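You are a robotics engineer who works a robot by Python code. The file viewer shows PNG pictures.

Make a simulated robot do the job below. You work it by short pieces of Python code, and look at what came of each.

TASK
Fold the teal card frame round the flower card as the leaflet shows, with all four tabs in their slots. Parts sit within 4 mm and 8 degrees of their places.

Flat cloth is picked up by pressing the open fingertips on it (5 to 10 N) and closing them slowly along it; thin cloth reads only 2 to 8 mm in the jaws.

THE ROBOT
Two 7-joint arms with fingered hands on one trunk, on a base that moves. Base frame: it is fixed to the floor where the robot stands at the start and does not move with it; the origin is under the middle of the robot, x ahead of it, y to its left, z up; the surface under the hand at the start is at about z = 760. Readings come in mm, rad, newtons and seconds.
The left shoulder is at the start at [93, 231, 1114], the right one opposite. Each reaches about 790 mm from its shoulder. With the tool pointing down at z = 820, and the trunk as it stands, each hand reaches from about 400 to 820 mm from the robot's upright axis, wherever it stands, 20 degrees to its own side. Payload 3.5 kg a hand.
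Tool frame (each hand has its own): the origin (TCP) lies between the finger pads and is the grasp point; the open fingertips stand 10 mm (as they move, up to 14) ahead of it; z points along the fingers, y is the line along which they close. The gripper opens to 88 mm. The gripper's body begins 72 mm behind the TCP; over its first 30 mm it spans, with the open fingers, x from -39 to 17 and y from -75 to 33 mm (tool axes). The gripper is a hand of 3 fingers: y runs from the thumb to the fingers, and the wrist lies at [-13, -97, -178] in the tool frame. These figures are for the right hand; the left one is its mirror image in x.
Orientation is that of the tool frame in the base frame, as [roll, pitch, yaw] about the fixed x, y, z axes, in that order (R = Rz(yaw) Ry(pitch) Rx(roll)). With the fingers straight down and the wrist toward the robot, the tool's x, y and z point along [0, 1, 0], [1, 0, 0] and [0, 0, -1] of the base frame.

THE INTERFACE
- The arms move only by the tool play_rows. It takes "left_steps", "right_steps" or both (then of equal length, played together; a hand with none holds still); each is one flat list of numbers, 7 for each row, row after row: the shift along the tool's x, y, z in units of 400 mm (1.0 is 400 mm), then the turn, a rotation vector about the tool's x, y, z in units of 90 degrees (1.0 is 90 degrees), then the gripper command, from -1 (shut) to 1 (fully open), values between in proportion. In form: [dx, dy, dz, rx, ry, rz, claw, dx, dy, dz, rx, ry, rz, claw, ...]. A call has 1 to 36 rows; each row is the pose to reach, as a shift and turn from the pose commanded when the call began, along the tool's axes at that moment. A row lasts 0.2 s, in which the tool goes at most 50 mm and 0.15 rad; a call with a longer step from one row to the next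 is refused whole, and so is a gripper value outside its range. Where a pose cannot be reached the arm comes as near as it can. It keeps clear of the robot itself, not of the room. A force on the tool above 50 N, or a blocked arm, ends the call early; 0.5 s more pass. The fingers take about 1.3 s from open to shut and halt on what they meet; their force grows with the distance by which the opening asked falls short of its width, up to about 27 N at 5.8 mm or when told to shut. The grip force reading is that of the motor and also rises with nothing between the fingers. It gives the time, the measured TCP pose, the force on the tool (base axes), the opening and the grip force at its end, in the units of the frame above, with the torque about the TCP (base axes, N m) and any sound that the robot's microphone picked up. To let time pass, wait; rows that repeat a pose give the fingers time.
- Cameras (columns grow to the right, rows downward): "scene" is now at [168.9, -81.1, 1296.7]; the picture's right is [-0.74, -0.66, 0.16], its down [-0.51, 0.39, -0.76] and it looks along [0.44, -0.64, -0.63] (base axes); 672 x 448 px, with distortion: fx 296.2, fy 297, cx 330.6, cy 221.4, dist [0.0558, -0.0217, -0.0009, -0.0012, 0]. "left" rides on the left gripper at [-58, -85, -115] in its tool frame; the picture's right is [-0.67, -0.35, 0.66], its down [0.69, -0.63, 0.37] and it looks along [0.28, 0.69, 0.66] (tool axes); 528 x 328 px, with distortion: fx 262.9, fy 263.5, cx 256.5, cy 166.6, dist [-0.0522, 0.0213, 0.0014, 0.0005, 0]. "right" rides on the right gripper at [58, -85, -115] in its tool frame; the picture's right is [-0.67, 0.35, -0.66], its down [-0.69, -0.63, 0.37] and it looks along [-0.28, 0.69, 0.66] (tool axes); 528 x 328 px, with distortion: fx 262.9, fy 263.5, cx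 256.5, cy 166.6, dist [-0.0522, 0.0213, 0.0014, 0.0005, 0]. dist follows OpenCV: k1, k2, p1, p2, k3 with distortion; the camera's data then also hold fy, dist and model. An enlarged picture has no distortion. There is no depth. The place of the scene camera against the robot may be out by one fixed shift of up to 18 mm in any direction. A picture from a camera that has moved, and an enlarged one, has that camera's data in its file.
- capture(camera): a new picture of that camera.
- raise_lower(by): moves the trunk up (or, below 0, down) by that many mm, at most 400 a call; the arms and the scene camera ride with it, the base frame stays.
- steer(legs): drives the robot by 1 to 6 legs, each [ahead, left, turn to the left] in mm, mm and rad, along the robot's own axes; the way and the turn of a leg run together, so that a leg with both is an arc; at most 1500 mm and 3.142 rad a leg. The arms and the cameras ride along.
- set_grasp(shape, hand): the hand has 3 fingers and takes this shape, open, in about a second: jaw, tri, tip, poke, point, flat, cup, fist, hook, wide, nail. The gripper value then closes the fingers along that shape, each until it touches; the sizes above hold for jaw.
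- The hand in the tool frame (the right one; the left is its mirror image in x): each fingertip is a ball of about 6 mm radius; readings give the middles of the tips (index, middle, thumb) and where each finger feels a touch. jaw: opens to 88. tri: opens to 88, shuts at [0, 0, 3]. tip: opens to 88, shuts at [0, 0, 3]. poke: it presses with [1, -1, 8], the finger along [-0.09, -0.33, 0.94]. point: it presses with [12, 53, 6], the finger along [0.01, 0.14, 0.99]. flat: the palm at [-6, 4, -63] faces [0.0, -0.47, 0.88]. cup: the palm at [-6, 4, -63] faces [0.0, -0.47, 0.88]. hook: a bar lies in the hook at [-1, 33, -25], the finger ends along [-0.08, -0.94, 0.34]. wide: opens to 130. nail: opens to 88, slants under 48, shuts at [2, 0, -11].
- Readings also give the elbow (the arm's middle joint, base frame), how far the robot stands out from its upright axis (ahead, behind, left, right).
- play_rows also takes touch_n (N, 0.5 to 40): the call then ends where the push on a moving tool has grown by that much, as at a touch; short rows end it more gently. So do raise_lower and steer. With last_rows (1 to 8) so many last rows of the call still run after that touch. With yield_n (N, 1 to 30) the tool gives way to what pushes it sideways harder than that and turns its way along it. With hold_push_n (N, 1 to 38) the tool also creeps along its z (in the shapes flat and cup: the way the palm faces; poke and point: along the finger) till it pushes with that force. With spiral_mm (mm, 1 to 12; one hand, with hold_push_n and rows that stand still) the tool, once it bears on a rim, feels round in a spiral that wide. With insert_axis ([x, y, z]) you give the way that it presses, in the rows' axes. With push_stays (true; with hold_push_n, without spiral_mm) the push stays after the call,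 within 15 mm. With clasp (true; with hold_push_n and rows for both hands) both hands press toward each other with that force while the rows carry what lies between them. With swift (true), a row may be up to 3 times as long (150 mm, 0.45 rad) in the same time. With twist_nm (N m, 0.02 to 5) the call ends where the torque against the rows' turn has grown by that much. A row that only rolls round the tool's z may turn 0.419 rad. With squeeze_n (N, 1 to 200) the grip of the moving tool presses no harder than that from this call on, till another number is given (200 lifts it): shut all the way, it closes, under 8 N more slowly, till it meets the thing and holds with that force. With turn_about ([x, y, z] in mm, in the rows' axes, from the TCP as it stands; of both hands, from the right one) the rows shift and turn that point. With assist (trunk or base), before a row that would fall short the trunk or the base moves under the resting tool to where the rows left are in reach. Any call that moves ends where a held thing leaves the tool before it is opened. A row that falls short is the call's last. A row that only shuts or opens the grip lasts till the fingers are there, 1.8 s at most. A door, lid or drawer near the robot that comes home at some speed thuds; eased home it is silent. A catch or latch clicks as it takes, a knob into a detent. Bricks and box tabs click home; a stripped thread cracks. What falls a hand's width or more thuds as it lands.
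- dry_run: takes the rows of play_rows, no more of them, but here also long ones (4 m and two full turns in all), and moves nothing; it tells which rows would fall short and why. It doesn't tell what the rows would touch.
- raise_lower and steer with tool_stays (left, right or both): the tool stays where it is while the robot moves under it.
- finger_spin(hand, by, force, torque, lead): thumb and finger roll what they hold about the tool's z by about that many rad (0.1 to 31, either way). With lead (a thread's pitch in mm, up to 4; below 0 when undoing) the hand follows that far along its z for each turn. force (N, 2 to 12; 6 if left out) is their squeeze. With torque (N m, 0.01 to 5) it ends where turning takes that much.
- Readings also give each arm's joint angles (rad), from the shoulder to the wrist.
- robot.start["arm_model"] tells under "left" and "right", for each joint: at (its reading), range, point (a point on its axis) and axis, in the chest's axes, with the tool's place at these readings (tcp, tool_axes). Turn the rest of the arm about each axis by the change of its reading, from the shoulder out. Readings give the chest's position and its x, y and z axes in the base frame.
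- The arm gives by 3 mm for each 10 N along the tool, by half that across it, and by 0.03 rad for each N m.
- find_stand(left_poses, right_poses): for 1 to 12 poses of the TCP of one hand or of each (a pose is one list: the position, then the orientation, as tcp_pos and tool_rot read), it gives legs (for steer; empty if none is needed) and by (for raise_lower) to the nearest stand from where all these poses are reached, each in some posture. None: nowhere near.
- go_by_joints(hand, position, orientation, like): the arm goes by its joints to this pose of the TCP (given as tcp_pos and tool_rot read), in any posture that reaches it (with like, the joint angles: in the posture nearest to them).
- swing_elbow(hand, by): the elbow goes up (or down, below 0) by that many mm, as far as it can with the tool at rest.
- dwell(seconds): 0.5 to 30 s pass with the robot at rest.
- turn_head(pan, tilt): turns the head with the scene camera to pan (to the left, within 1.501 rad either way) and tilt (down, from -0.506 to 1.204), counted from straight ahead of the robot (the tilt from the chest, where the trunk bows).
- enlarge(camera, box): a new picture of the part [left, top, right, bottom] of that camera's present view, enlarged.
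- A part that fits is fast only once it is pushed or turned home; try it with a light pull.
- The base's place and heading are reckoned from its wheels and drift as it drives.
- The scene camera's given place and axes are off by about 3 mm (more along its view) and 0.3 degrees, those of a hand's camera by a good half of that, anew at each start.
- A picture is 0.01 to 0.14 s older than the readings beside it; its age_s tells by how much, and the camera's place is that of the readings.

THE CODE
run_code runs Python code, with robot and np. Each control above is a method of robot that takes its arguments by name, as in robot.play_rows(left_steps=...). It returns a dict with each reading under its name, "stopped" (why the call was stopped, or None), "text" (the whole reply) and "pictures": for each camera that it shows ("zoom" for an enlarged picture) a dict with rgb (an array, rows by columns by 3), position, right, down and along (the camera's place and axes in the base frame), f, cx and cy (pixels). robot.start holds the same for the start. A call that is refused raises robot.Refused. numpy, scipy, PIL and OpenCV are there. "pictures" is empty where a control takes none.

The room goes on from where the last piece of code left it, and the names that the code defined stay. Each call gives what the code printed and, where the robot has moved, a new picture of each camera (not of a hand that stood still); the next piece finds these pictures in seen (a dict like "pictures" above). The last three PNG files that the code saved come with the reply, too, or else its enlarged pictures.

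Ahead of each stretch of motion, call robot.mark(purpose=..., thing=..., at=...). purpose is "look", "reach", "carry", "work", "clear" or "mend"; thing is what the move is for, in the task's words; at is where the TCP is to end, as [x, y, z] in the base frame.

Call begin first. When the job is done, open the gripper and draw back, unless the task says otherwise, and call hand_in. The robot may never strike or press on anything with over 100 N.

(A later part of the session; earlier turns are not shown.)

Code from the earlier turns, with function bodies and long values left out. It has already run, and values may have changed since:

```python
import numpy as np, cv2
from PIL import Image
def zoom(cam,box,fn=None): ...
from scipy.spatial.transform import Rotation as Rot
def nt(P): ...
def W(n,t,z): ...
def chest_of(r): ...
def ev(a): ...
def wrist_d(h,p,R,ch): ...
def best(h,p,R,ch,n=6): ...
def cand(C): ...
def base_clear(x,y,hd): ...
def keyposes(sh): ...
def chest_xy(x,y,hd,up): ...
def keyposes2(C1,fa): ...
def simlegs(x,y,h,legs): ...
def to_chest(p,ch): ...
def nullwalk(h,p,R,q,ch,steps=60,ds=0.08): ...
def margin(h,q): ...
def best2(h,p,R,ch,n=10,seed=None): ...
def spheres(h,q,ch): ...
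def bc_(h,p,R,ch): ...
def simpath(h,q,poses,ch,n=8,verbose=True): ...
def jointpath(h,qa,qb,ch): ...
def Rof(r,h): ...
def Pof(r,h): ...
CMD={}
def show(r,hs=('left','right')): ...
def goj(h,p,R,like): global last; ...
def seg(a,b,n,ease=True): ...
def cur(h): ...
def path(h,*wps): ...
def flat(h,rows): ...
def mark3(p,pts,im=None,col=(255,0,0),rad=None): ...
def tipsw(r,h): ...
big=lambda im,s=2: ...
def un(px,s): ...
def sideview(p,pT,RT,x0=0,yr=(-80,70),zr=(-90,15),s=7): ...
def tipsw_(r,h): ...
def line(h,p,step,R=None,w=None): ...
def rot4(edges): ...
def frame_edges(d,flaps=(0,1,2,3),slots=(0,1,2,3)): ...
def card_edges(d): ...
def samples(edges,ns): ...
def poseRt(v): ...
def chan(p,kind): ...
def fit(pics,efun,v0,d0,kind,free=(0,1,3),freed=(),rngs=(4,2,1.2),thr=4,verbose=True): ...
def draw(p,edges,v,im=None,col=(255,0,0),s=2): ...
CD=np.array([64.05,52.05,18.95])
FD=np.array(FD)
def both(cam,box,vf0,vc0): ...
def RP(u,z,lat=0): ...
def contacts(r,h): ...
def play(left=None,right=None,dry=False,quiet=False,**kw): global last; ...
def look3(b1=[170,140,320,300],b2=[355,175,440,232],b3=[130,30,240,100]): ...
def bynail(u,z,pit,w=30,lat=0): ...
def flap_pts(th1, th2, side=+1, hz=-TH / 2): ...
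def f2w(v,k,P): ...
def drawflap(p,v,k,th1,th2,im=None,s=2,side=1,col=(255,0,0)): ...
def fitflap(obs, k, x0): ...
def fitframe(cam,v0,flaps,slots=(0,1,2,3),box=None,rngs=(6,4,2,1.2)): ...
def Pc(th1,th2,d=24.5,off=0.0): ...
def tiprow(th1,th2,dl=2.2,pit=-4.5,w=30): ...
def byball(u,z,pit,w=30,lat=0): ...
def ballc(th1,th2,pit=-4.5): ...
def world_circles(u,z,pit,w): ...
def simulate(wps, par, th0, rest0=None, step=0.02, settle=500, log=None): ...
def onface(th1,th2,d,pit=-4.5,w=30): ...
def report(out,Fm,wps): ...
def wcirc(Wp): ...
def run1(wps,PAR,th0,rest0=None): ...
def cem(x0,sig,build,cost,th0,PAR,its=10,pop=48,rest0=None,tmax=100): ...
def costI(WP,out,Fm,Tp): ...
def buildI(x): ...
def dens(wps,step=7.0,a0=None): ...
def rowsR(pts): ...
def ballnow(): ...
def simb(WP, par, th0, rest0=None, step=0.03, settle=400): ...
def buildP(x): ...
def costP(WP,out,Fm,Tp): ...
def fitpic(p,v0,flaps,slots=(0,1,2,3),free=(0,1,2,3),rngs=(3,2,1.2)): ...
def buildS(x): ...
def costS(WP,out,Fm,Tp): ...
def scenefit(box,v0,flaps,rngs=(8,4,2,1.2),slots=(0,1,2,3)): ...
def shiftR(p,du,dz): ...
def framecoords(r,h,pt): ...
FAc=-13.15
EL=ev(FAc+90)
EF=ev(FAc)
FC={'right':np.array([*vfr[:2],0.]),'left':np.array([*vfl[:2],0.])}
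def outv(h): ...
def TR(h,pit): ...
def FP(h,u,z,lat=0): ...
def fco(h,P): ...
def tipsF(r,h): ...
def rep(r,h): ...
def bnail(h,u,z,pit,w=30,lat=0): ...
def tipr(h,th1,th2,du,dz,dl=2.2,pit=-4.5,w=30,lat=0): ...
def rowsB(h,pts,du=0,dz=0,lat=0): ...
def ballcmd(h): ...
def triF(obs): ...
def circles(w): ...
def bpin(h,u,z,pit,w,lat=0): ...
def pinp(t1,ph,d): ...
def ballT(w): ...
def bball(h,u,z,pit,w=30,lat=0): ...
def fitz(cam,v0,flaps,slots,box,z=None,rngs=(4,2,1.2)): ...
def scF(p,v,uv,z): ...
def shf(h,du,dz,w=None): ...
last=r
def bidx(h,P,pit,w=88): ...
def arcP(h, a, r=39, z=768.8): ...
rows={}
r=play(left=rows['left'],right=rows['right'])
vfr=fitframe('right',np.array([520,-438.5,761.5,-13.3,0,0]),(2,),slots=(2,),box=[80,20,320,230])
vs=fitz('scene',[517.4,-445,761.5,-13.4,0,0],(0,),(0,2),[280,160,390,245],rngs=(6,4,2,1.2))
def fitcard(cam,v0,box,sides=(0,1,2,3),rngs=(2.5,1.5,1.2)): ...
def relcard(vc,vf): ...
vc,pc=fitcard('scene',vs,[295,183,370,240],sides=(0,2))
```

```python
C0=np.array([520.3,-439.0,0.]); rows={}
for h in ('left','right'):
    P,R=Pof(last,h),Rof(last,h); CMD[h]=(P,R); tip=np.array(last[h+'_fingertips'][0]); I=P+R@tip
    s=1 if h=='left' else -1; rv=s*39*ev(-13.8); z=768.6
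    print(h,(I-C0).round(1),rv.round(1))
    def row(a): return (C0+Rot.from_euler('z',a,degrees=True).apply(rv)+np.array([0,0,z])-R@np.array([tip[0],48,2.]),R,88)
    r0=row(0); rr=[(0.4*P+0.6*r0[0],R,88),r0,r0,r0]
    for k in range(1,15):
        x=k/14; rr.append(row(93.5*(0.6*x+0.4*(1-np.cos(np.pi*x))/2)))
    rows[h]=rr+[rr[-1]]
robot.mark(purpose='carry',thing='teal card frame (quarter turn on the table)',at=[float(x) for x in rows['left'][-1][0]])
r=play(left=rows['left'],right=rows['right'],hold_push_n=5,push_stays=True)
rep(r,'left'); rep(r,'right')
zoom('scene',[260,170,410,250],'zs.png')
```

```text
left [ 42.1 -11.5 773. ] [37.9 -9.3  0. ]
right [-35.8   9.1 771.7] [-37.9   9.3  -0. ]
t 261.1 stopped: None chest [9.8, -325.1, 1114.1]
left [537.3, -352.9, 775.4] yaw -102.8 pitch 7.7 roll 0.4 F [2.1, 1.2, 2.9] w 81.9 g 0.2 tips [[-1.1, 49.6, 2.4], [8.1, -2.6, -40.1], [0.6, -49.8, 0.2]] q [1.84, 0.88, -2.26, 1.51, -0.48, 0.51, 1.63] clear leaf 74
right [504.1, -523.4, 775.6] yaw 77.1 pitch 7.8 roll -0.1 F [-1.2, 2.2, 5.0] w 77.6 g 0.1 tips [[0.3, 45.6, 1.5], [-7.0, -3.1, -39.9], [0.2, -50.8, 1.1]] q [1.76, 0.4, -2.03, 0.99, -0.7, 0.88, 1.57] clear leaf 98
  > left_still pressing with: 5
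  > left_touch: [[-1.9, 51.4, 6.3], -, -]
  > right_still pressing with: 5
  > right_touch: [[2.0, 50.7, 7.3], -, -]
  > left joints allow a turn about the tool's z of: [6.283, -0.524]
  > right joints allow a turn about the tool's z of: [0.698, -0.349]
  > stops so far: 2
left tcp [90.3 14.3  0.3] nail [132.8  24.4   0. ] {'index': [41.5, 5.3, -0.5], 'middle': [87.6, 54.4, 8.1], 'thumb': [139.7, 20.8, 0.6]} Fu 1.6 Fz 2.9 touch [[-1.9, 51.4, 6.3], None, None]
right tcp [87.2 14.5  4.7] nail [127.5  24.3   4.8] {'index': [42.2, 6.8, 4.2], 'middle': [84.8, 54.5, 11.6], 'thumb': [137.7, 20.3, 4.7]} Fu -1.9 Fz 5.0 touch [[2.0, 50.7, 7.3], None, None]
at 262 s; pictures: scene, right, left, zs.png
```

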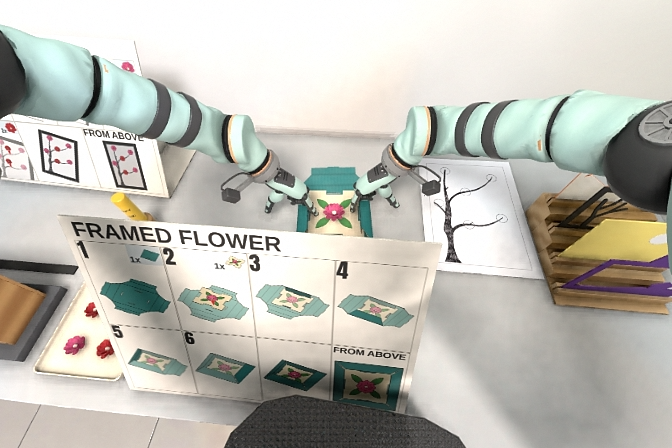

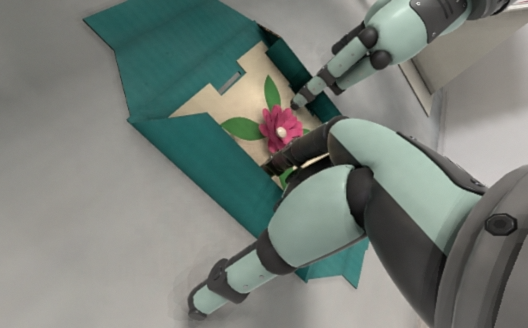

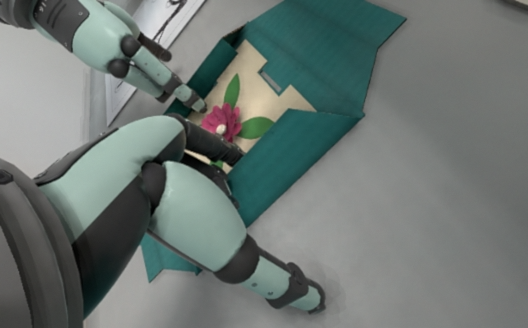

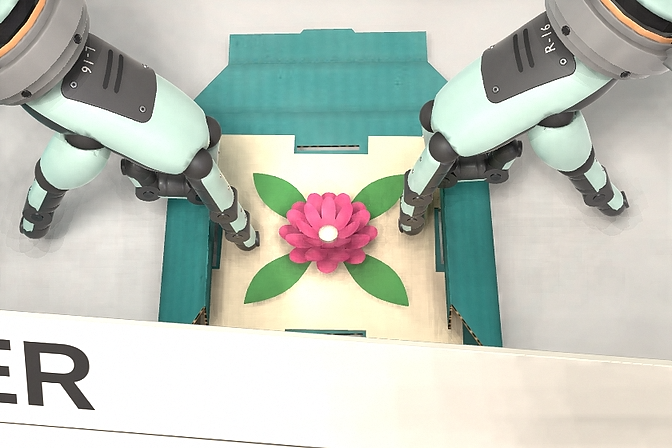

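```python
vfr=fitframe('right',vfr,(2,),slots=(2,),box=[70,0,300,170])
vfl=fitframe('left',np.array([519,-441,762,-13,0,0]),(2,),slots=(2,),box=[220,0,440,150])
vs=fitz('scene',vs,(0,),(0,),[280,160,390,245],rngs=(6,4,2,1.2))
vc,pc=fitcard('scene',vs,[295,183,370,240],sides=(0,2)); relcard(vc,vs)
pzs=zoom('scene',[300,195,365,235],'zs.png')
for h in ('left','right'):
    I=Pof(last,h)+Rof(last,h)@np.array(last[h+'_fingertips'][0]); print(h,I.round(1),(poseRt(vfr)[0].T@(I-vfr[:3])).round(1))
C0=np.array([*vfr[:2],0.]); ch=chest_of(last)
def cwP(h,a,z=772.5):
    s=1 if h=='left' else -1; return C0+s*Rot.from_euler('z',vfr[3]-a,degrees=True).apply([-30,49,0])+np.array([0,0,z])
for h in ('left','right'):
    simpath(h,np.array(last[h+'_joint angles']),[bidx(h,cwP(h,a),8)[:2] for a in (0,30,60,90)],ch,n=4)
```

```text
pose [ 519.04 -442.89  761.25  -12.61    0.      0.  ] dims [] n 130 mad 0.06
pose [ 517.11 -445.21  762.45  -12.58    0.      0.  ] dims [] n 143 mad 0.10
pose [ 516.79 -448.54  761.5   -13.02    0.      0.  ] dims [] n 97 mad 0.14
pose [ 514.98 -448.27  762.5   -14.72    0.      0.  ] dims [] n 66 mad 0.07
card offset in frame [-1.8 -0.1] yaw -1.7
left [ 525.4 -400.3  766.4] [-3.1 43.   5.1]
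right [ 513.9 -479.5  767.9] [  3.  -36.9   6.7]
   left [ 515. -342.  781.] True clear 71 minq6 0.44 [ 1.88  0.91 -2.3   1.62 -0.48  0.44  1.68]
   left [ 545. -340.  781.] True clear 73 minq6 0.47 [ 1.84  0.9  -2.26  1.48 -0.49  0.56  1.6 ]
   left [ 572. -354.  781.] True clear 70 minq6 0.59 [ 1.8   0.84 -2.22  1.32 -0.49  0.67  1.54]
   left [ 588. -378.  781.] True clear 59 minq6 0.69 [ 1.77  0.75 -2.19  1.16 -0.49  0.76  1.52]
   right [ 531. -545.  781.] True clear 81 minq6 0.93 [ 1.7   0.31 -2.01  0.69 -0.71  1.1   1.4 ]
   right [ 501. -547.  781.] True clear 93 minq6 0.92 [ 1.75  0.45 -2.02  0.99 -0.71  0.92  1.52]
   right [ 474. -534.  781.] True clear 111 minq6 0.78 [ 1.79  0.51 -2.05  1.19 -0.7   0.78  1.63]
   right [ 458. -509.  781.] True clear 97 minq6 0.67 [ 1.83  0.5  -2.08  1.31 -0.7   0.67  1.74]
at 266 s; pictures: zs.png
```

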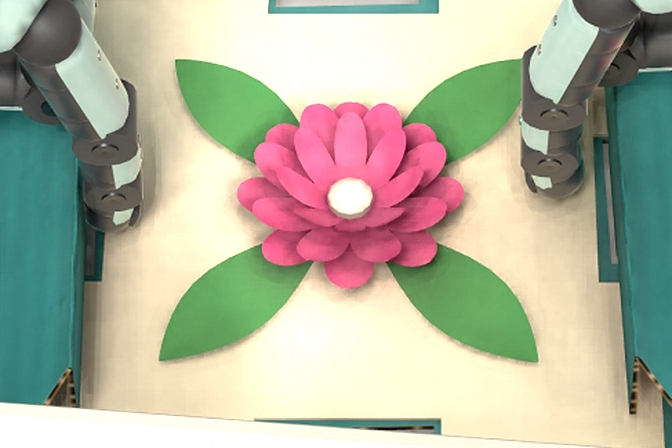

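```python
rows={}
C0=np.array([519.0,-442.3,0.]); y0=-12.6
for h in ('left','right'):
    P,R=Pof(last,h),Rof(last,h); p,Rc_,w=cur(h); print(h,(p-P).round(1))
    s=1 if h=='left' else -1; tip=np.array([0.3,49.3,2.]); R=TR(h,8)
    def row(a,r=57.0,z=773.8): return (C0+s*r*ev(y0+90+a)+np.array([0,0,z])-R@tip,R,88)   # a: angle from the wall's normal, counter-clockwise
    up=(p+np.array([0,0,7.]),R,88); st=row(39,56)
    rr=[up,up]+seg(up,st,4)
    a1=30.7-90.6
    for k in range(1,15):
        x=k/14; rr.append(row(39+(a1-39)*(0.5*x+0.5*(1-np.cos(np.pi*x))/2)))
    rows[h]=rr+[rr[-1]]
    print([(poseRt(vfr)[0].T@(a[0]+R@tip-vfr[:3])).round(0).tolist() for a in rr[::2]])
robot.mark(purpose='carry',thing='teal card frame (quarter turn on the table, pushed by its walls)',at=[float(x) for x in rows['left'][-1][0]])
r=play(left=rows['left'],right=rows['right'])
rep(r,'left'); rep(r,'right')
zoom('scene',[255,165,415,255],'zs.png')
```

```text
left [ 0.6 -1.2 -1.7]
[[-1.0, 42.0, 11.0], [-8.0, 43.0, 11.0], [-29.0, 44.0, 12.0], [-33.0, 47.0, 13.0], [-22.0, 53.0, 13.0], [-7.0, 57.0, 13.0], [10.0, 57.0, 13.0], [27.0, 51.0, 13.0], [39.0, 42.0, 13.0], [47.0, 33.0, 13.0]]
right [-0.3 -0.7 -1.4]
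[[3.0, -34.0, 11.0], [9.0, -36.0, 11.0], [29.0, -41.0, 12.0], [32.0, -46.0, 13.0], [22.0, -52.0, 13.0], [7.0, -56.0, 13.0], [-10.0, -55.0, 13.0], [-27.0, -50.0, 13.0], [-40.0, -41.0, 13.0], [-47.0, -32.0, 13.0]]
t 271.2 stopped: None chest [9.8, -326.6, 1113.7]
left [583.9, -376.3, 784.7] yaw -103.3 pitch 7.9 roll 0.1 F [-2.3, -0.6, -0.3] w 82.0 g 0.0 tips [[-0.9, 51.1, 1.7], [8.1, -2.6, -40.1], [0.6, -49.8, 0.2]] q [1.79, 0.78, -2.2, 1.23, -0.49, 0.73, 1.54] clear leaf 65
right [454.7, -506.2, 784.1] yaw 76.3 pitch 7.8 roll 0.0 F [2.7, 0.9, 1.4] w 74.1 g 0.1 tips [[-0.4, 37.8, 3.6], [-7.0, -3.1, -39.9], [0.3, -50.7, 1.6]] q [1.86, 0.51, -2.08, 1.36, -0.7, 0.63, 1.79] clear leaf 96
  > left_touch: [[3.9, 49.9, -2.1], -, -]
  > right_touch: [[4.7, 38.1, -4.9], -, -]
  > left joints allow a turn about the tool's z of: [0.873, -0.698]
  > right joints allow a turn about the tool's z of: [0.698, -1.047]
  > stops so far: 2
left tcp [78.2 23.6 51. ] nail [120.6  33.9  51.1] {'index': [27.8, 14.9, 49.9], 'middle': [75.2, 63.7, 59.0], 'thumb': [127.5, 30.3, 51.8]} Fu -1.1 Fz -0.3 touch [[3.9, 49.9, -2.1], None, None]
right tcp [ 81.7  23.  -47.3] nail [120.3  32.6 -47.7] {'index': [44.7, 14.3, -46.6], 'middle': [79.4, 63.0, -40.3], 'thumb': [132.1, 28.3, -48.1]} Fu -1.5 Fz 1.4 touch [[4.7, 38.1, -4.9], None, None]
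at 272 s; pictures: scene, right, left, zs.png
```

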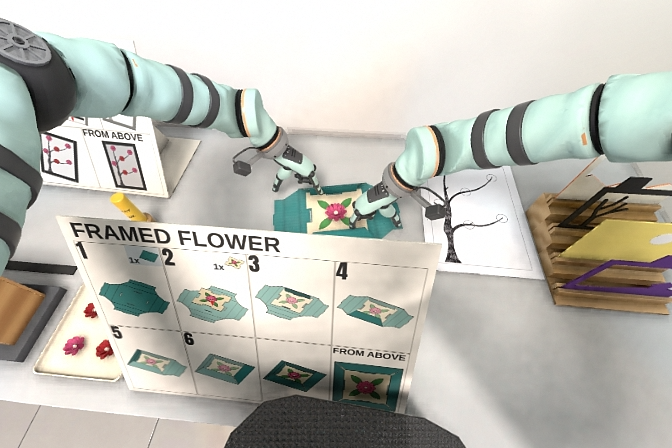

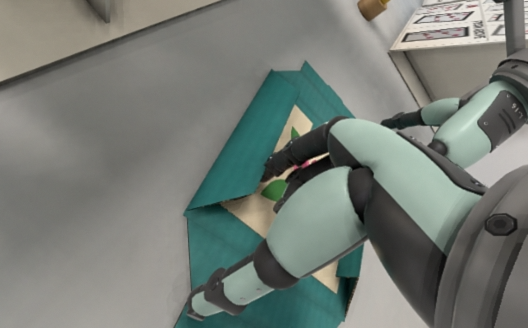

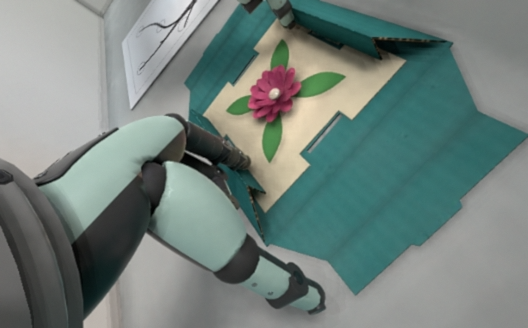

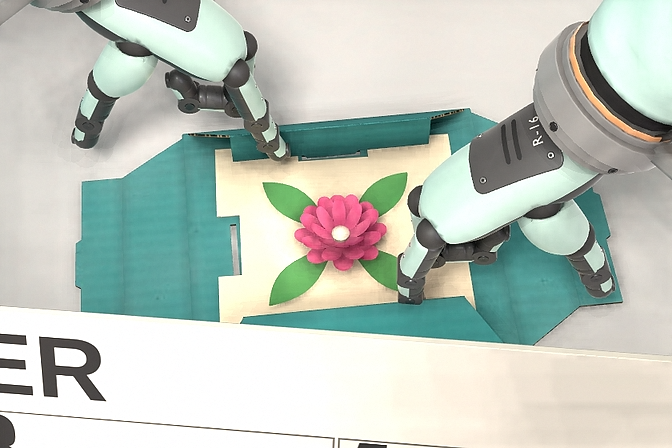

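```python
vs=fitz('scene',[517,-452,761.5,-6,0,0],(1,3),(1,),[255,165,415,255],rngs=(12,8,5,3,2,1.2))
vfl=fitframe('left',np.array([vs[0]+0.5,vs[1]+3.5,762.3,vs[3]+0.4,0,0]),(1,),slots=(1,),box=[270,30,528,310],rngs=(5,3,2,1.2))
vc,pc=fitcard('left',vfl,[200,20,420,230],sides=(1,)); relcard(vc,vfl)
pl=robot.capture(camera='left')['pictures']['left']
Image.fromarray(draw(pl,card_edges(CD),vc,im=draw(pl,frame_edges(FD,flaps=(1,3)),vfl,col=(255,255,0)))).save('l.png')
print(nt(vfl[:3]))
def setframe(cL,cR,yaw):
    global FAc,EL,EF
    FAc=yaw; EL=ev(FAc+90); EF=ev(FAc); FC['left']=np.array([cL[0],cL[1],0.]); FC['right']=np.array([cR[0],cR[1],0.])
setframe(vfl[:2]+np.array([2.5,2.8]),vfl[:2]+np.array([2.0,2.8]),vfl[3])
ch=chest_of(last)
for h in ('left','right'):
    poses=[bnail(h,146,7,-4.5),bnail(h,136,-2,-4.5),bnail(h,122,20,-4.5),bball(h,76,46,0),bball(h,85,27.5,12),bball(h,116,21,0,64),bball(h,73,24,3,26),bball(h,72,21,10,10)]
    simpath(h,np.array(last[h+'_joint angles']),[(a[0],a[1]) for a in poses],ch,n=4)
```

```text
pose [ 514.44 -453.58  761.5    -9.15    0.      0.  ] dims [] n 133 mad 0.17
pose [ 515.22 -450.39  761.95   -8.64    0.      0.  ] dims [] n 209 mad 0.05
pose [ 515.55 -449.26  762.95  -10.28    0.      0.  ] dims [] n 59 mad 0.06
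card offset in frame [0.2 1.2] yaw -1.6
[ 633. -259.  762.]
   left [ 537. -321.  765.] True clear 33 minq6 0.52 [ 1.59  1.09 -2.02  1.54 -0.38  0.52  1.37]
   left [ 535. -331.  756.] True clear 29 minq6 0.5 [ 1.57  1.05 -2.01  1.52 -0.37  0.5   1.38]
   left [ 533. -345.  778.] True clear 32 minq6 0.49 [ 1.65  1.05 -2.05  1.56 -0.37  0.49  1.44]
   left [ 526. -393.  796.] True clear 49 minq6 0.43 [ 1.82  0.89 -2.17  1.55 -0.37  0.43  1.64]
   left [ 528. -381.  774.] True clear 77 minq6 0.42 [ 1.93  0.72 -2.38  1.49 -0.39  0.43  1.8 ]
   left [ 530. -366.  781.] True clear 60 minq6 0.42 [ 1.76  0.95 -2.15  1.55 -0.38  0.44  1.58]
   left [ 526. -393.  773.] True clear 63 minq6 0.41 [ 1.81  0.83 -2.21  1.5  -0.37  0.41  1.67]
   left [ 527. -385.  770.] True clear 73 minq6 0.41 [ 1.9   0.74 -2.34  1.49 -0.38  0.42  1.77]
   right [ 498. -574.  765.] True clear 111 minq6 0.73 [ 1.56  0.5  -1.84  0.81 -0.68  1.14  1.12]
   right [ 499. -564.  756.] True clear 118 minq6 1.13 [ 1.55  0.46 -1.84  0.78 -0.68  1.13  1.13]
   right [ 502. -551.  778.] True clear 120 minq6 1.09 [ 1.6   0.48 -1.84  0.87 -0.68  1.09  1.2 ]
   right [ 509. -503.  796.] True clear 100 minq6 1.0 [ 1.7   0.41 -1.89  0.93 -0.7   1.    1.4 ]
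   right [ 507. -514.  774.] True clear 80 minq6 0.99 [ 1.76  0.31 -2.03  0.88 -0.78  0.99  1.53]
   right [ 505. -529.  781.] True clear 88 minq6 0.99 [ 1.66  0.44 -1.89  0.9  -0.7   1.03  1.33]
   right [ 509. -502.  773.] True clear 86 minq6 0.99 [ 1.69  0.35 -1.93  0.87 -0.72  0.99  1.41]
   right [ 508. -511.  770.] True clear 79 minq6 0.98 [ 1.74  0.31 -2.01  0.87 -0.77  0.98  1.5 ]
at 275 s; pictures: l.png
```

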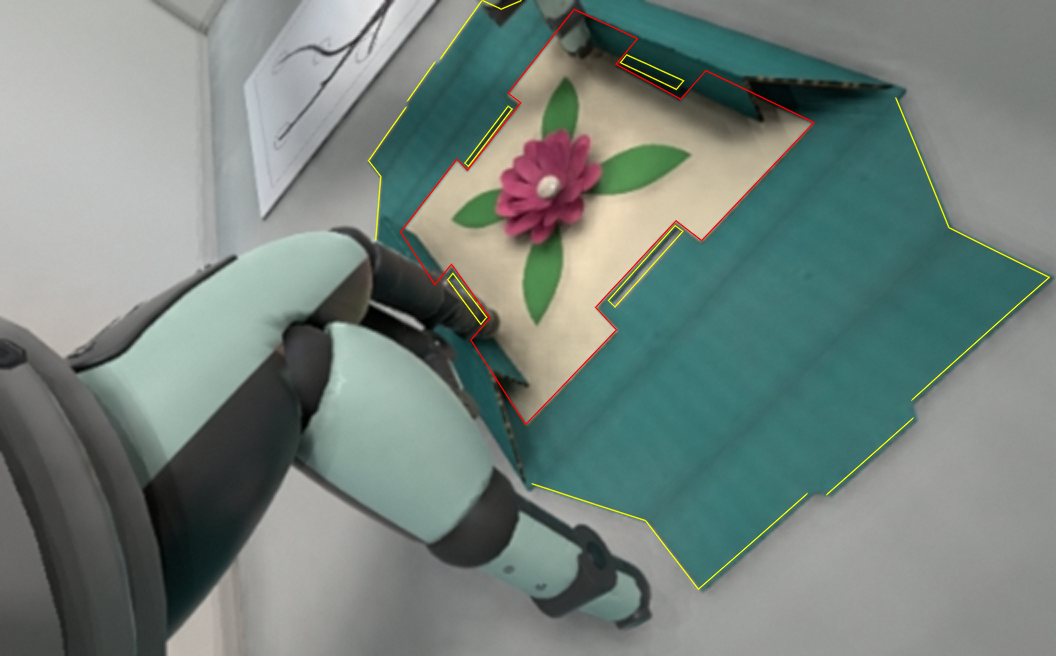

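```python
rows={}
h='left'; P,R=Pof(last,h),Rof(last,h); CMD[h]=(P,R)
Rh=TR(h,-2); tg=FP(h,81,15.5,0)
rows[h]=path(h,(P-7*EF+np.array([0,0,5]),R,88,2),(FP(h,82,25,6),Rh,88,4),(tg,Rh,88,3),(tg,Rh,88,2))
h='right'; P,R=Pof(last,h),Rof(last,h); CMD[h]=(P,R)
a=bnail(h,147,6,-4.5)
rows[h]=path(h,(P+7*EF+np.array([0,0,5]),R,84,2),(a[0]+np.array([0,0,16]),a[1],42,5),(a[0],a[1],30,3),(a[0],a[1],30,1))
robot.mark(purpose='reach',thing='third flap of the teal card frame (its tab edge; the other hand to hold the frame)',at=[float(x) for x in a[0]])
r=play(left=rows['left'],right=rows['right'])
rep(r,'left'); rep(r,'right')
vfr=fitframe('right',np.array([vfl[0]+2,vfl[1]+2.5,761.3,vfl[3],0,0]),(3,),slots=(3,),box=[110,100,330,300],rngs=(6,4,2,1.2))
vs=fitz('scene',vs,(1,3),(1,3),[255,165,415,255],rngs=(5,3,2,1.2))
pr=robot.capture(camera='right')['pictures']['right']
Image.fromarray(draw(pr,frame_edges(FD,flaps=(1,3)),vfr,col=(255,255,0))).save('r.png')
zoom('scene',[255,165,415,255],'zs.png')
```

```text
t 278.9 stopped: None chest [9.8, -326.6, 1113.7]
left [530.2, -367.9, 775.9] yaw -98.2 pitch -2.0 roll -0.1 F [-1.1, -0.8, 0.2] w 81.6 g 0.0 tips [[-0.3, 49.6, 2.2], [8.1, -2.6, -40.1], [0.6, -49.8, 0.2]] q [1.71, 0.97, -2.1, 1.56, -0.39, 0.43, 1.56] clear leaf 51
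right [495.9, -575.9, 762.9] yaw 81.7 pitch -4.5 roll -0.1 F [-0.1, 0.1, 0.0] w 30.0 g 0.1 tips [[0.4, 20.9, -11.3], [-6.6, -3.4, -39.8], [0.7, -21.3, -11.5]] q [1.57, 0.51, -1.85, 0.84, -0.67, 1.12, 1.13] clear leaf 130
  > left joints allow a turn about the tool's z of: [4.887, -2.793]
  > right joints allow a turn about the tool's z of: [3.491, -0.175]
  > stops so far: 2
left tcp [80.7 14.8  0.4] nail [124.1  17.6   0. ] {'index': [31.0, 14.3, 0.5], 'middle': [84.7, 54.8, 8.5], 'thumb': [130.4, 12.9, 0.6]} Fu -1.0 Fz 0.2 touch None
right tcp [130.1   1.8  -1.8] nail [147.8   4.7  -1.7] {'index': [110.1, 14.7, -2.3], 'middle': [136.5, 41.2, 4.7], 'thumb': [152.2, 11.6, -2.4]} Fu -0.1 Fz 0.0 touch None
pose [ 516.03 -447.12  760.63   -8.28    0.      0.  ] dims [] n 121 mad 0.07
pose [ 513.36 -452.99  761.5    -8.97    0.      0.  ] dims [] n 132 mad 0.20
at 281 s; pictures: scene, right, left, r.png, zs.png
```

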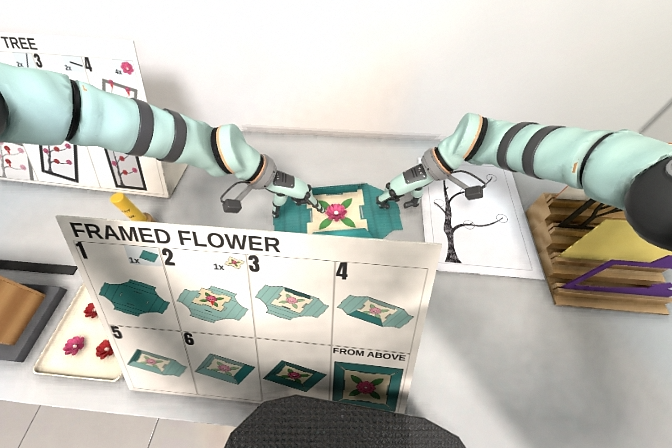

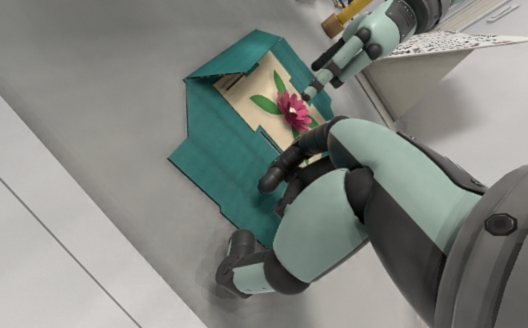

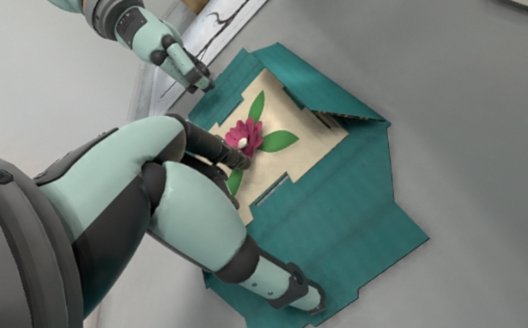

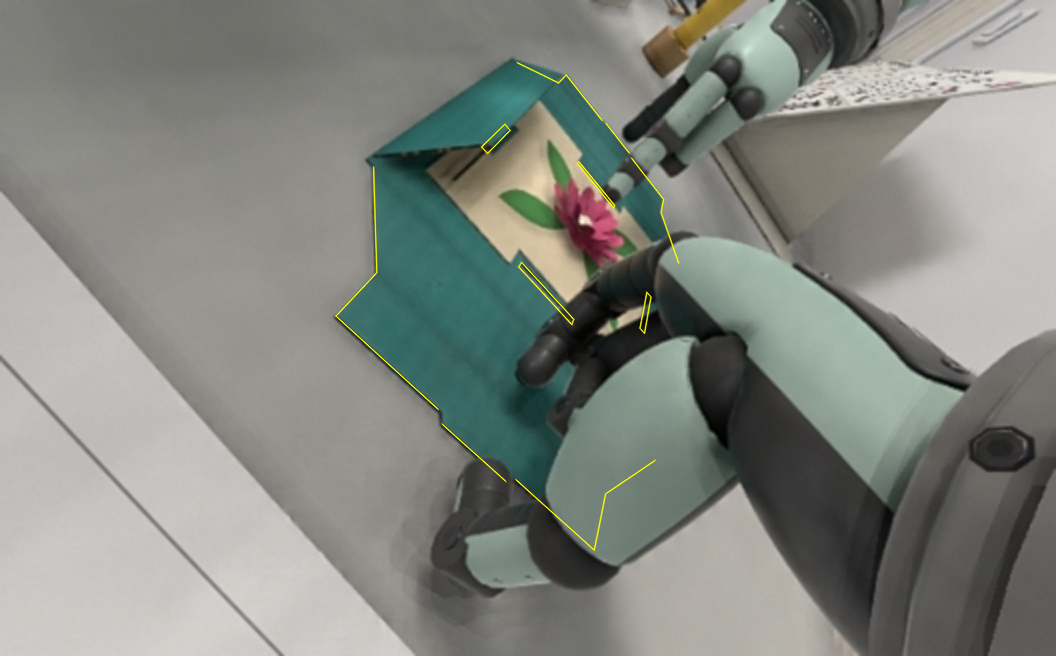

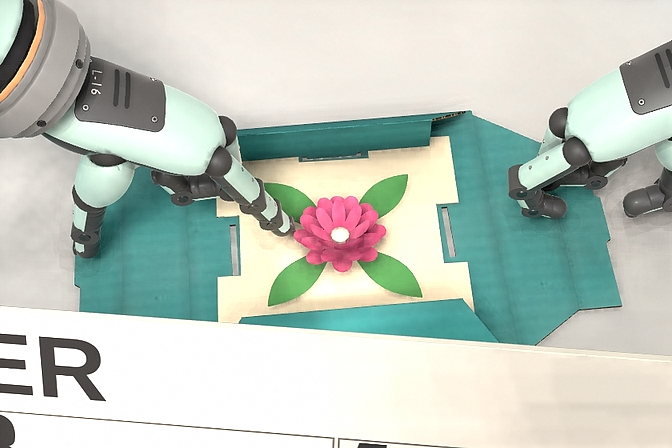

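```python
setframe(FC['left'][:2]+np.array([-1,0]),vfr[:2],-8.4)
h='left'; CMD[h]=(Pof(last,h),Rof(last,h)); p,R,w=cur(h); tg=p+2.5*outv(h)+np.array([0,0,-6.5])
robot.mark(purpose='reach',thing='teal card frame (hold it down)',at=[float(x) for x in tg])
r=play(left=path(h,(tg,R,88,3),(tg,R,88,5)),hold_push_n=13,push_stays=True); rep(r,'left')
h='right'; CMD[h]=(Pof(last,h),Rof(last,h))
a=bnail(h,145.5,1.5,-4.5); b=bnail(h,145,-4,-4.5)
robot.mark(purpose='reach',thing='third flap of the teal card frame (its tab edge)',at=[float(x) for x in bnail(h,139,-2,-4.5)[0]])
r=play(right=seg(cur(h),a,1,ease=False)+seg(a,b,6,ease=False),touch_n=2.0)
rep(r,'right'); rep(r,'left'); print('cmd nail',fco(h,CMD[h][0]+CMD[h][1]@np.array([0,-17.5,-4.3])).round(2))
zoom('scene',[255,165,415,255],'zs.png')
```

```text
t 284.1 stopped: None chest [8.7, -325.3, 1114.2]
left [530.1, -366.1, 768.3] yaw -98.1 pitch -1.1 roll -0.0 F [-0.2, 0.6, 14.4] w 76.1 g 0.0 tips [[0.5, 50.0, 2.4], [8.1, -2.6, -40.1], [0.1, -50.1, 0.5]] q [1.7, 0.95, -2.11, 1.54, -0.39, 0.42, 1.56] clear leaf 49
  > left_mean force: [-0.71, -1.88, 14.13]
  > left_still pressing with: 13
  > left_touch: [[-0.3, 49.7, 5.1], -, [-2.0, -56.3, 4.9]]
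  > right_mean force: [0.1, 0.04, -0.19]
  > left joints allow a turn about the tool's z of: [4.887, -2.793]
  > stops so far: 2
left tcp [82.6  7.2  1.3] nail [123.2  10.7   1.1] {'index': [32.5, 5.7, 2.1], 'middle': [85.9, 47.2, 9.4], 'thumb': [132.6, 5.8, 1.2]} Fu -2.0 Fz 14.1 touch [[-0.3, 49.7, 5.1], None, [-2.0, -56.3, 4.9]]
t 286.3 stopped: stopped in row 7 (right hand): the force on the tool changed by as much as was asked; the commanded pose now lies on the row's line, as far along as the tool got chest [8.7, -324.8, 1114.2]
right [497.5, -572.6, 756.2] yaw 81.6 pitch -4.6 roll 0.3 F [-0.2, -0.2, 1.8] w 30.5 g 0.1 tips [[0.4, 20.9, -11.3], [-6.6, -3.4, -39.8], [0.9, -22.1, -11.7]] q [1.55, 0.47, -1.85, 0.78, -0.68, 1.15, 1.11] clear leaf 121
  > left_still pressing with: 13
  > left_touch: [[-0.5, 48.6, 7.2], -, [-2.0, -55.6, 6.0]]
  > right_touch: [-, -, [0.4, -22.5, -4.8]]
  > right joints allow a turn about the tool's z of: [3.491, -0.175]
  > stops so far: 2
  > stopped in row 7 (right hand): the force on the tool changed by as much as was asked; the commanded pose now lies on the row's line, as far along as the tool got
right tcp [126.8  -4.9  -0. ] nail [144.9  -2.    0. ] {'index': [106.9, 8.0, -0.3], 'middle': [133.4, 34.5, 6.8], 'thumb': [149.8, 5.0, -0.8]} Fu 0.2 Fz 1.8 touch [None, None, [0.4, -22.5, -4.8]]
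left tcp [82.4  7.4  0.8] nail [123.9  10.9   0.6] {'index': [34.6, 6.4, 1.0], 'middle': [85.8, 47.4, 8.9], 'thumb': [132.2, 7.0, 0.5]} Fu 2.2 Fz 12.9 touch [[-0.5, 48.6, 7.2], None, [-2.0, -55.6, 6.0]]
cmd nail [145.18  -2.04   0.  ]
at 287 s; pictures: scene, right, left, zs.png
```

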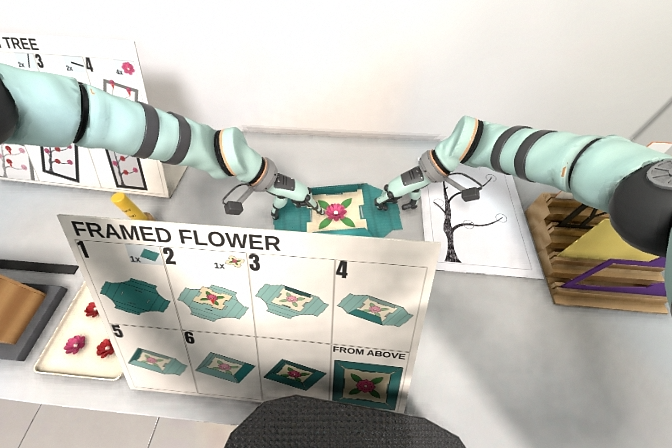

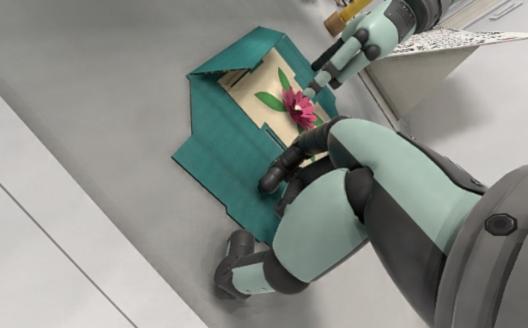

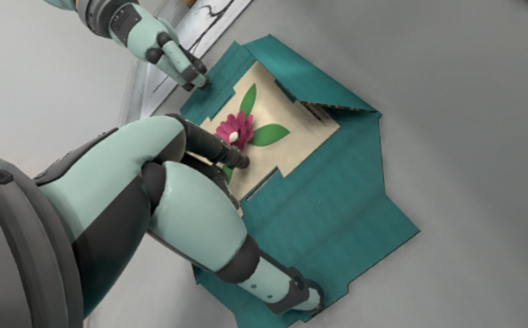

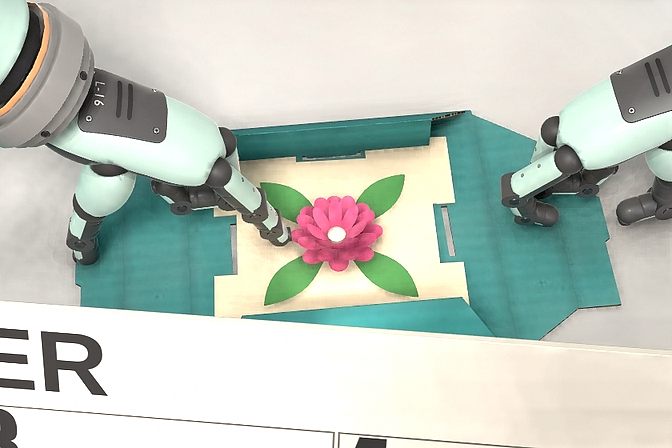

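```python
vs=fitz('scene',vs,(1,3),(3,),[255,165,415,255],rngs=(5,3,2,1.2))
v0=vs.copy(); v0[:2]+=2.5*EL[:2]; v0[3]-=1.6
vc,pc=fitcard('scene',v0,[295,183,380,240],sides=(1,3)); relcard(vc,vs)
Image.fromarray(draw(pc,card_edges(CD),vc,im=draw(pc,frame_edges(FD,flaps=()),vs,col=(255,255,0),s=1.5),s=1.5)).save('zs.png')
zoom('left',[220,130,320,220],'zl.png')
```

```text
pose [ 513.74 -453.    761.5    -9.12    0.      0.  ] dims [] n 101 mad 0.18
pose [ 513.4  -451.31  762.5   -10.57    0.      0.  ] dims [] n 90 mad 0.10
card offset in frame [-0.6  1.6] yaw -1.4
at 290 s; pictures: zs.png, zl.png
```

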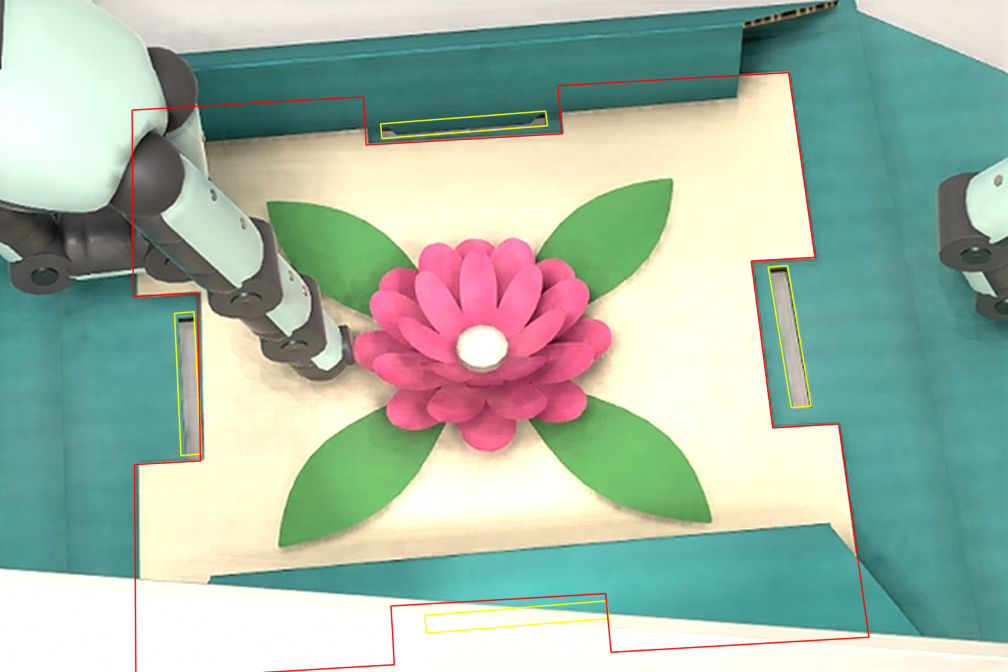

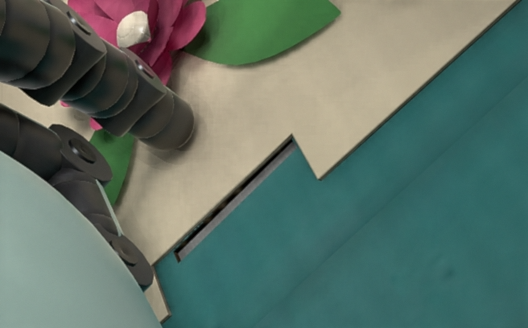

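```python
h='right'
b=bnail(h,134,-2.0,-4.5)
robot.mark(purpose='work',thing='third flap of the teal card frame (catch its edge with the nail)',at=[float(x) for x in b[0]])
r=play(right=seg(cur(h),b,9,ease=False),touch_n=4.2)
rep(r,'right'); rep(r,'left'); print(r['right_fingertips'],'cmd nail',fco(h,CMD[h][0]+CMD[h][1]@np.array([0,-17.5,-4.3])).round(2))
zoom('scene',[375,185,425,220],'zs.png')
```

```text
t 292.9 stopped: stopped in row 9 (right hand): the force on the tool changed by as much as was asked; the commanded pose now lies on the row's line, as far along as the tool got chest [8.9, -325.1, 1114.1]
right [498.3, -565.2, 757.4] yaw 81.5 pitch -4.6 roll 0.3 F [-0.1, -2.7, 0.9] w 30.7 g 0.0 tips [[0.4, 20.9, -11.3], [-6.6, -3.4, -39.8], [0.9, -21.5, -10.7]] q [1.56, 0.46, -1.84, 0.79, -0.68, 1.14, 1.13] clear leaf 118
  > left_still pressing with: 13
  > left_touch: [[-3.1, 45.1, 8.9], -, [-1.5, -53.0, 5.7]]
  > right_touch: [-, -, [-0.3, -20.4, -5.1]]
  > right joints allow a turn about the tool's z of: [3.491, -0.175]
  > stops so far: 2
  > stopped in row 9 (right hand): the force on the tool changed by as much as was asked; the commanded pose now lies on the row's line, as far along as the tool got
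right tcp [119.4  -3.7  -0.3] nail [137.5  -0.8  -0.3] {'index': [99.5, 9.2, -0.6], 'middle': [126.0, 35.7, 6.5], 'thumb': [141.7, 5.3, -1.2]} Fu 2.7 Fz 0.9 touch [None, None, [-0.3, -20.4, -5.1]]
left tcp [80.6  9.   1.8] nail [118.9  12.    1.7] {'index': [40.3, 7.3, 2.1], 'middle': [84.6, 49.0, 10.0], 'thumb': [129.6, 7.6, 2.4]} Fu 0.4 Fz 11.7 touch [[-3.1, 45.1, 8.9], None, [-1.5, -53.0, 5.7]]
[[0.4, 20.9, -11.3], [-6.6, -3.4, -39.8], [0.9, -21.5, -10.7]] cmd nail [137.18  -2.01   0.  ]
at 294 s; pictures: scene, right, left, zs.png
```

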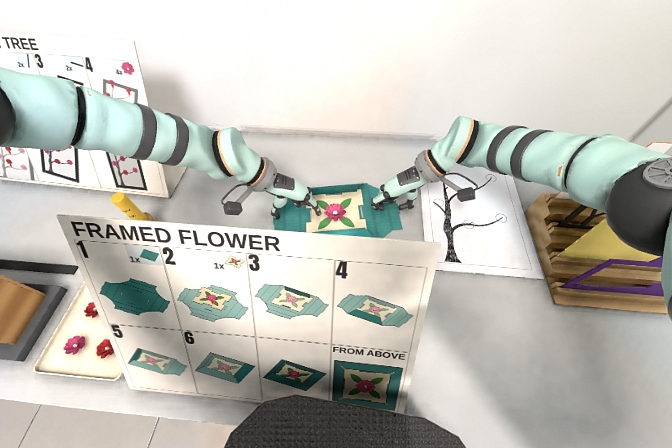

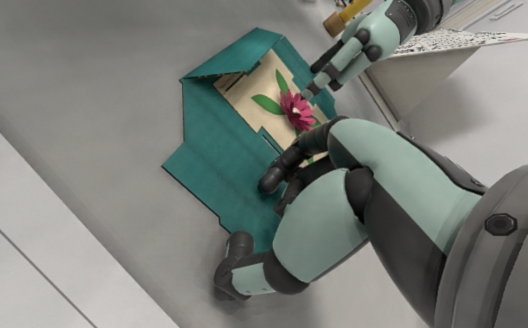

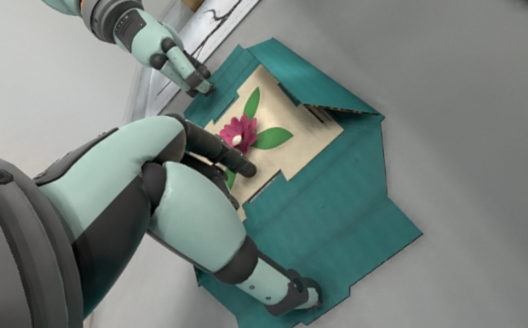

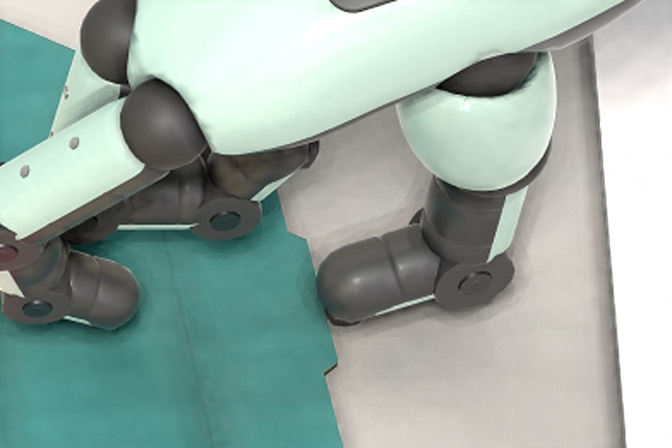

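```python
vs=fitz('scene',vs,(1,3),(3,),[255,165,415,255],rngs=(5,3,2,1.2))
v0=vs.copy(); v0[:2]+=2.5*EL[:2]; v0[3]-=1.6
vc,pc=fitcard('scene',v0,[295,183,380,240],sides=(1,3)); relcard(vc,vs)
Image.fromarray(draw(pc,card_edges(CD),vc,im=draw(pc,frame_edges(FD,flaps=()),vs,col=(255,255,0),s=1.5),s=1.5)).save('zs.png')
vfr=fitframe('right',vfr,(3,),slots=(3,),box=[110,100,330,300],rngs=(5,3,2,1.2)); print(fco('right',vfr[:3]).round(1))
pz=zoom('scene',[375,185,425,220]); print('ball from scene',scF(pz,vs,(358,283),5.6))
```

```text
pose [ 513.51 -453.    761.5    -8.97    0.      0.  ] dims [] n 101 mad 0.17
pose [ 513.75 -450.28  762.5   -10.47    0.      0.  ] dims [] n 90 mad 0.10
card offset in frame [-0.2  2.7] yaw -1.5
pose [ 516.35 -446.58  760.22   -8.23    0.      0.  ] dims [] n 108 mad 0.07
[-0.6 -0.9  0.2]
ball from scene [  -1.  -143.3    5.6]
at 298 s; pictures: zs.png
```

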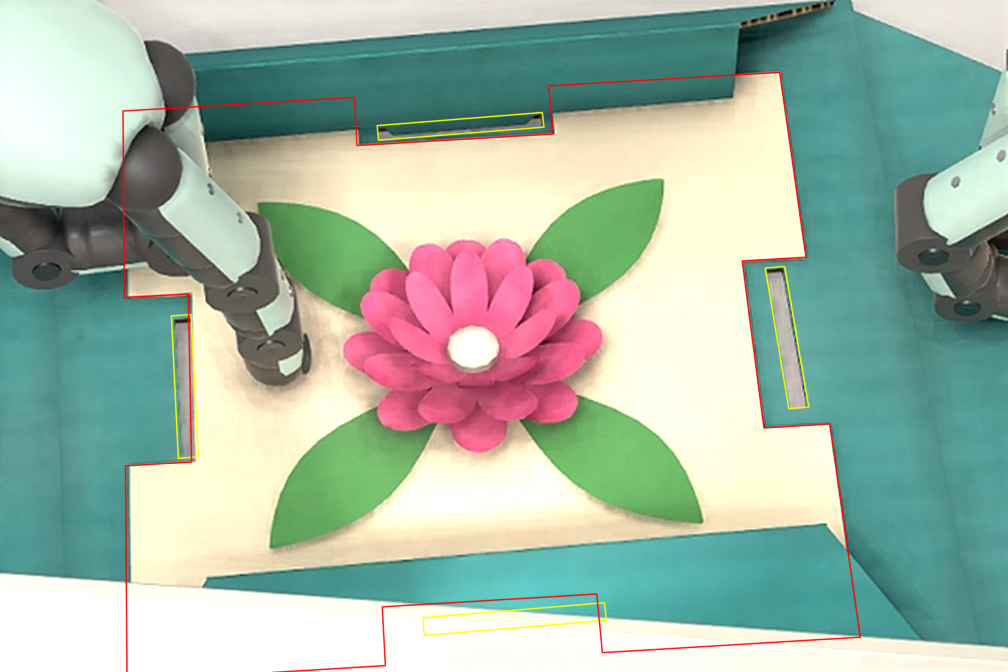

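```python
h='right'
EDGE2=[(0,0,0),(0,0,0),(1,4,0),(2,9,-0.2),(3,15,-0.4),(3,22,-0.6),(3,30,-0.8),(2,38,-1),(1,46,-1),(0,54,-1),(0,62,-1),(0,69,-1),(0,69,-1)]
rows=[tipr(h,a,b,0.3+c,-2.3) for a,b,c in EDGE2]
robot.mark(purpose='work',thing='third flap of the teal card frame (bend up its inner strip)',at=[float(x) for x in rows[-1][0]])
r=play(right=rows)
rep(r,'right'); rep(r,'left')
pzs=zoom('scene',[345,180,425,235],'zs.png'); pzl=zoom('left',[180,20,290,130],'zl.png')
```

```text
t 301.7 stopped: None chest [8.3, -325.5, 1114.6]
right [502.4, -549.0, 776.5] yaw 81.5 pitch -4.6 roll 0.3 F [-0.1, -0.9, -0.4] w 30.4 g 0.2 tips [[0.4, 20.9, -11.3], [-6.6, -3.4, -39.8], [0.5, -20.3, -11.9]] q [1.6, 0.48, -1.84, 0.87, -0.68, 1.1, 1.2] clear leaf 123
  > left_still pressing with: 13
  > left_touch: [[-3.0, 41.7, 10.6], -, [-1.2, -51.0, 6.8]]
  > right joints allow a turn about the tool's z of: [2.269, -0.349]
  > stops so far: 2
right tcp [102.8  15.4   1.4] nail [120.8  18.3   1.4] {'index': [82.8, 28.3, 1.1], 'middle': [109.3, 54.8, 8.2], 'thumb': [124.0, 25.7, 0.9]} Fu 0.9 Fz -0.4 touch None
left tcp [83.9  9.4  0.9] nail [123.3  12.4   0.9] {'index': [46.0, 4.6, 0.6], 'middle': [87.9, 49.4, 9.1], 'thumb': [129.7, 6.8, -4.8]} Fu 1.9 Fz 12.3 touch [[-3.0, 41.7, 10.6], None, [-1.2, -51.0, 6.8]]
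at 303 s; pictures: scene, right, zs.png, zl.png
```

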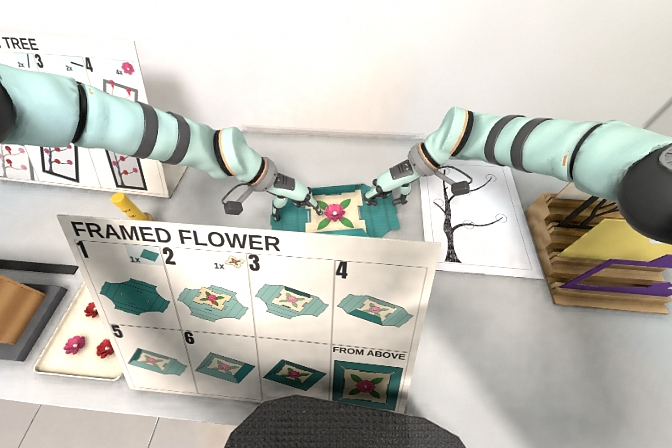

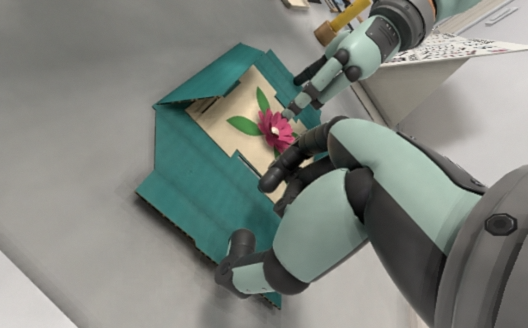

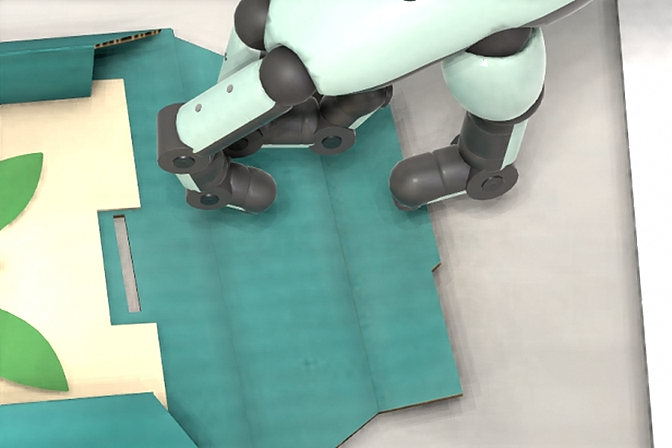

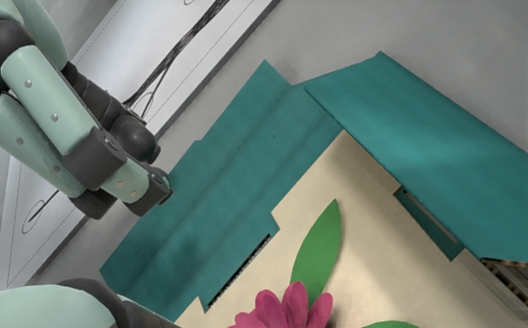

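```python
vs=fitz('scene',vs+np.array([0.5,3,0,0,0,0]),(1,),(3,),[255,165,415,255],rngs=(6,4,2,1.2))
v0=vs.copy(); v0[:2]+=2*EL[:2]; v0[3]-=1.6
vc,pc=fitcard('scene',v0,[295,183,380,240],sides=(1,3)); relcard(vc,vs)
def fitpart(cam,v0,box,keep,free=(0,1,3),rngs=(5,3,2,1.2)):
    # keep: (flap, index of outline edge 0..6) pairs, or (slot, 's')
    def ef(d):
        out=[]
        for k,i in keep:
            out+=frame_edges(d,flaps=(),slots=(k,)) if i=='s' else [frame_edges(d,flaps=(k,),slots=())[i]]
        return out
    return fit([zoom(cam,box)],ef,v0,FD,'teal',free=free,rngs=rngs)[0]
vfl=fitframe('left',np.array([515.5,-447,762,-8.5,0,0]),(1,),slots=(),box=[300,100,450,300],rngs=(6,4,2,1.2))
pzr=zoom('right',[120,150,250,290],'zr.png')
Image.fromarray(draw(pzs,frame_edges(FD,flaps=(3,)),vs,col=(255,255,0),s=1.5)).save('zs.png')
Image.fromarray(draw(pzl,frame_edges(FD,flaps=(3,)),vfl,col=(255,255,0))).save('zl.png')
```

```text
pose [ 516.63 -448.06  761.5    -8.46    0.      0.  ] dims [] n 42 mad 0.12
pose [ 509.1  -445.64  762.5    -5.84    0.      0.  ] dims [] n 14 mad 0.19
card offset in frame [-7.8  1.3] yaw 2.6
pose [ 515.37 -444.78  761.88   -8.41    0.      0.  ] dims [] n 97 mad 0.05
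at 307 s; pictures: zr.png, zs.png, zl.png
```

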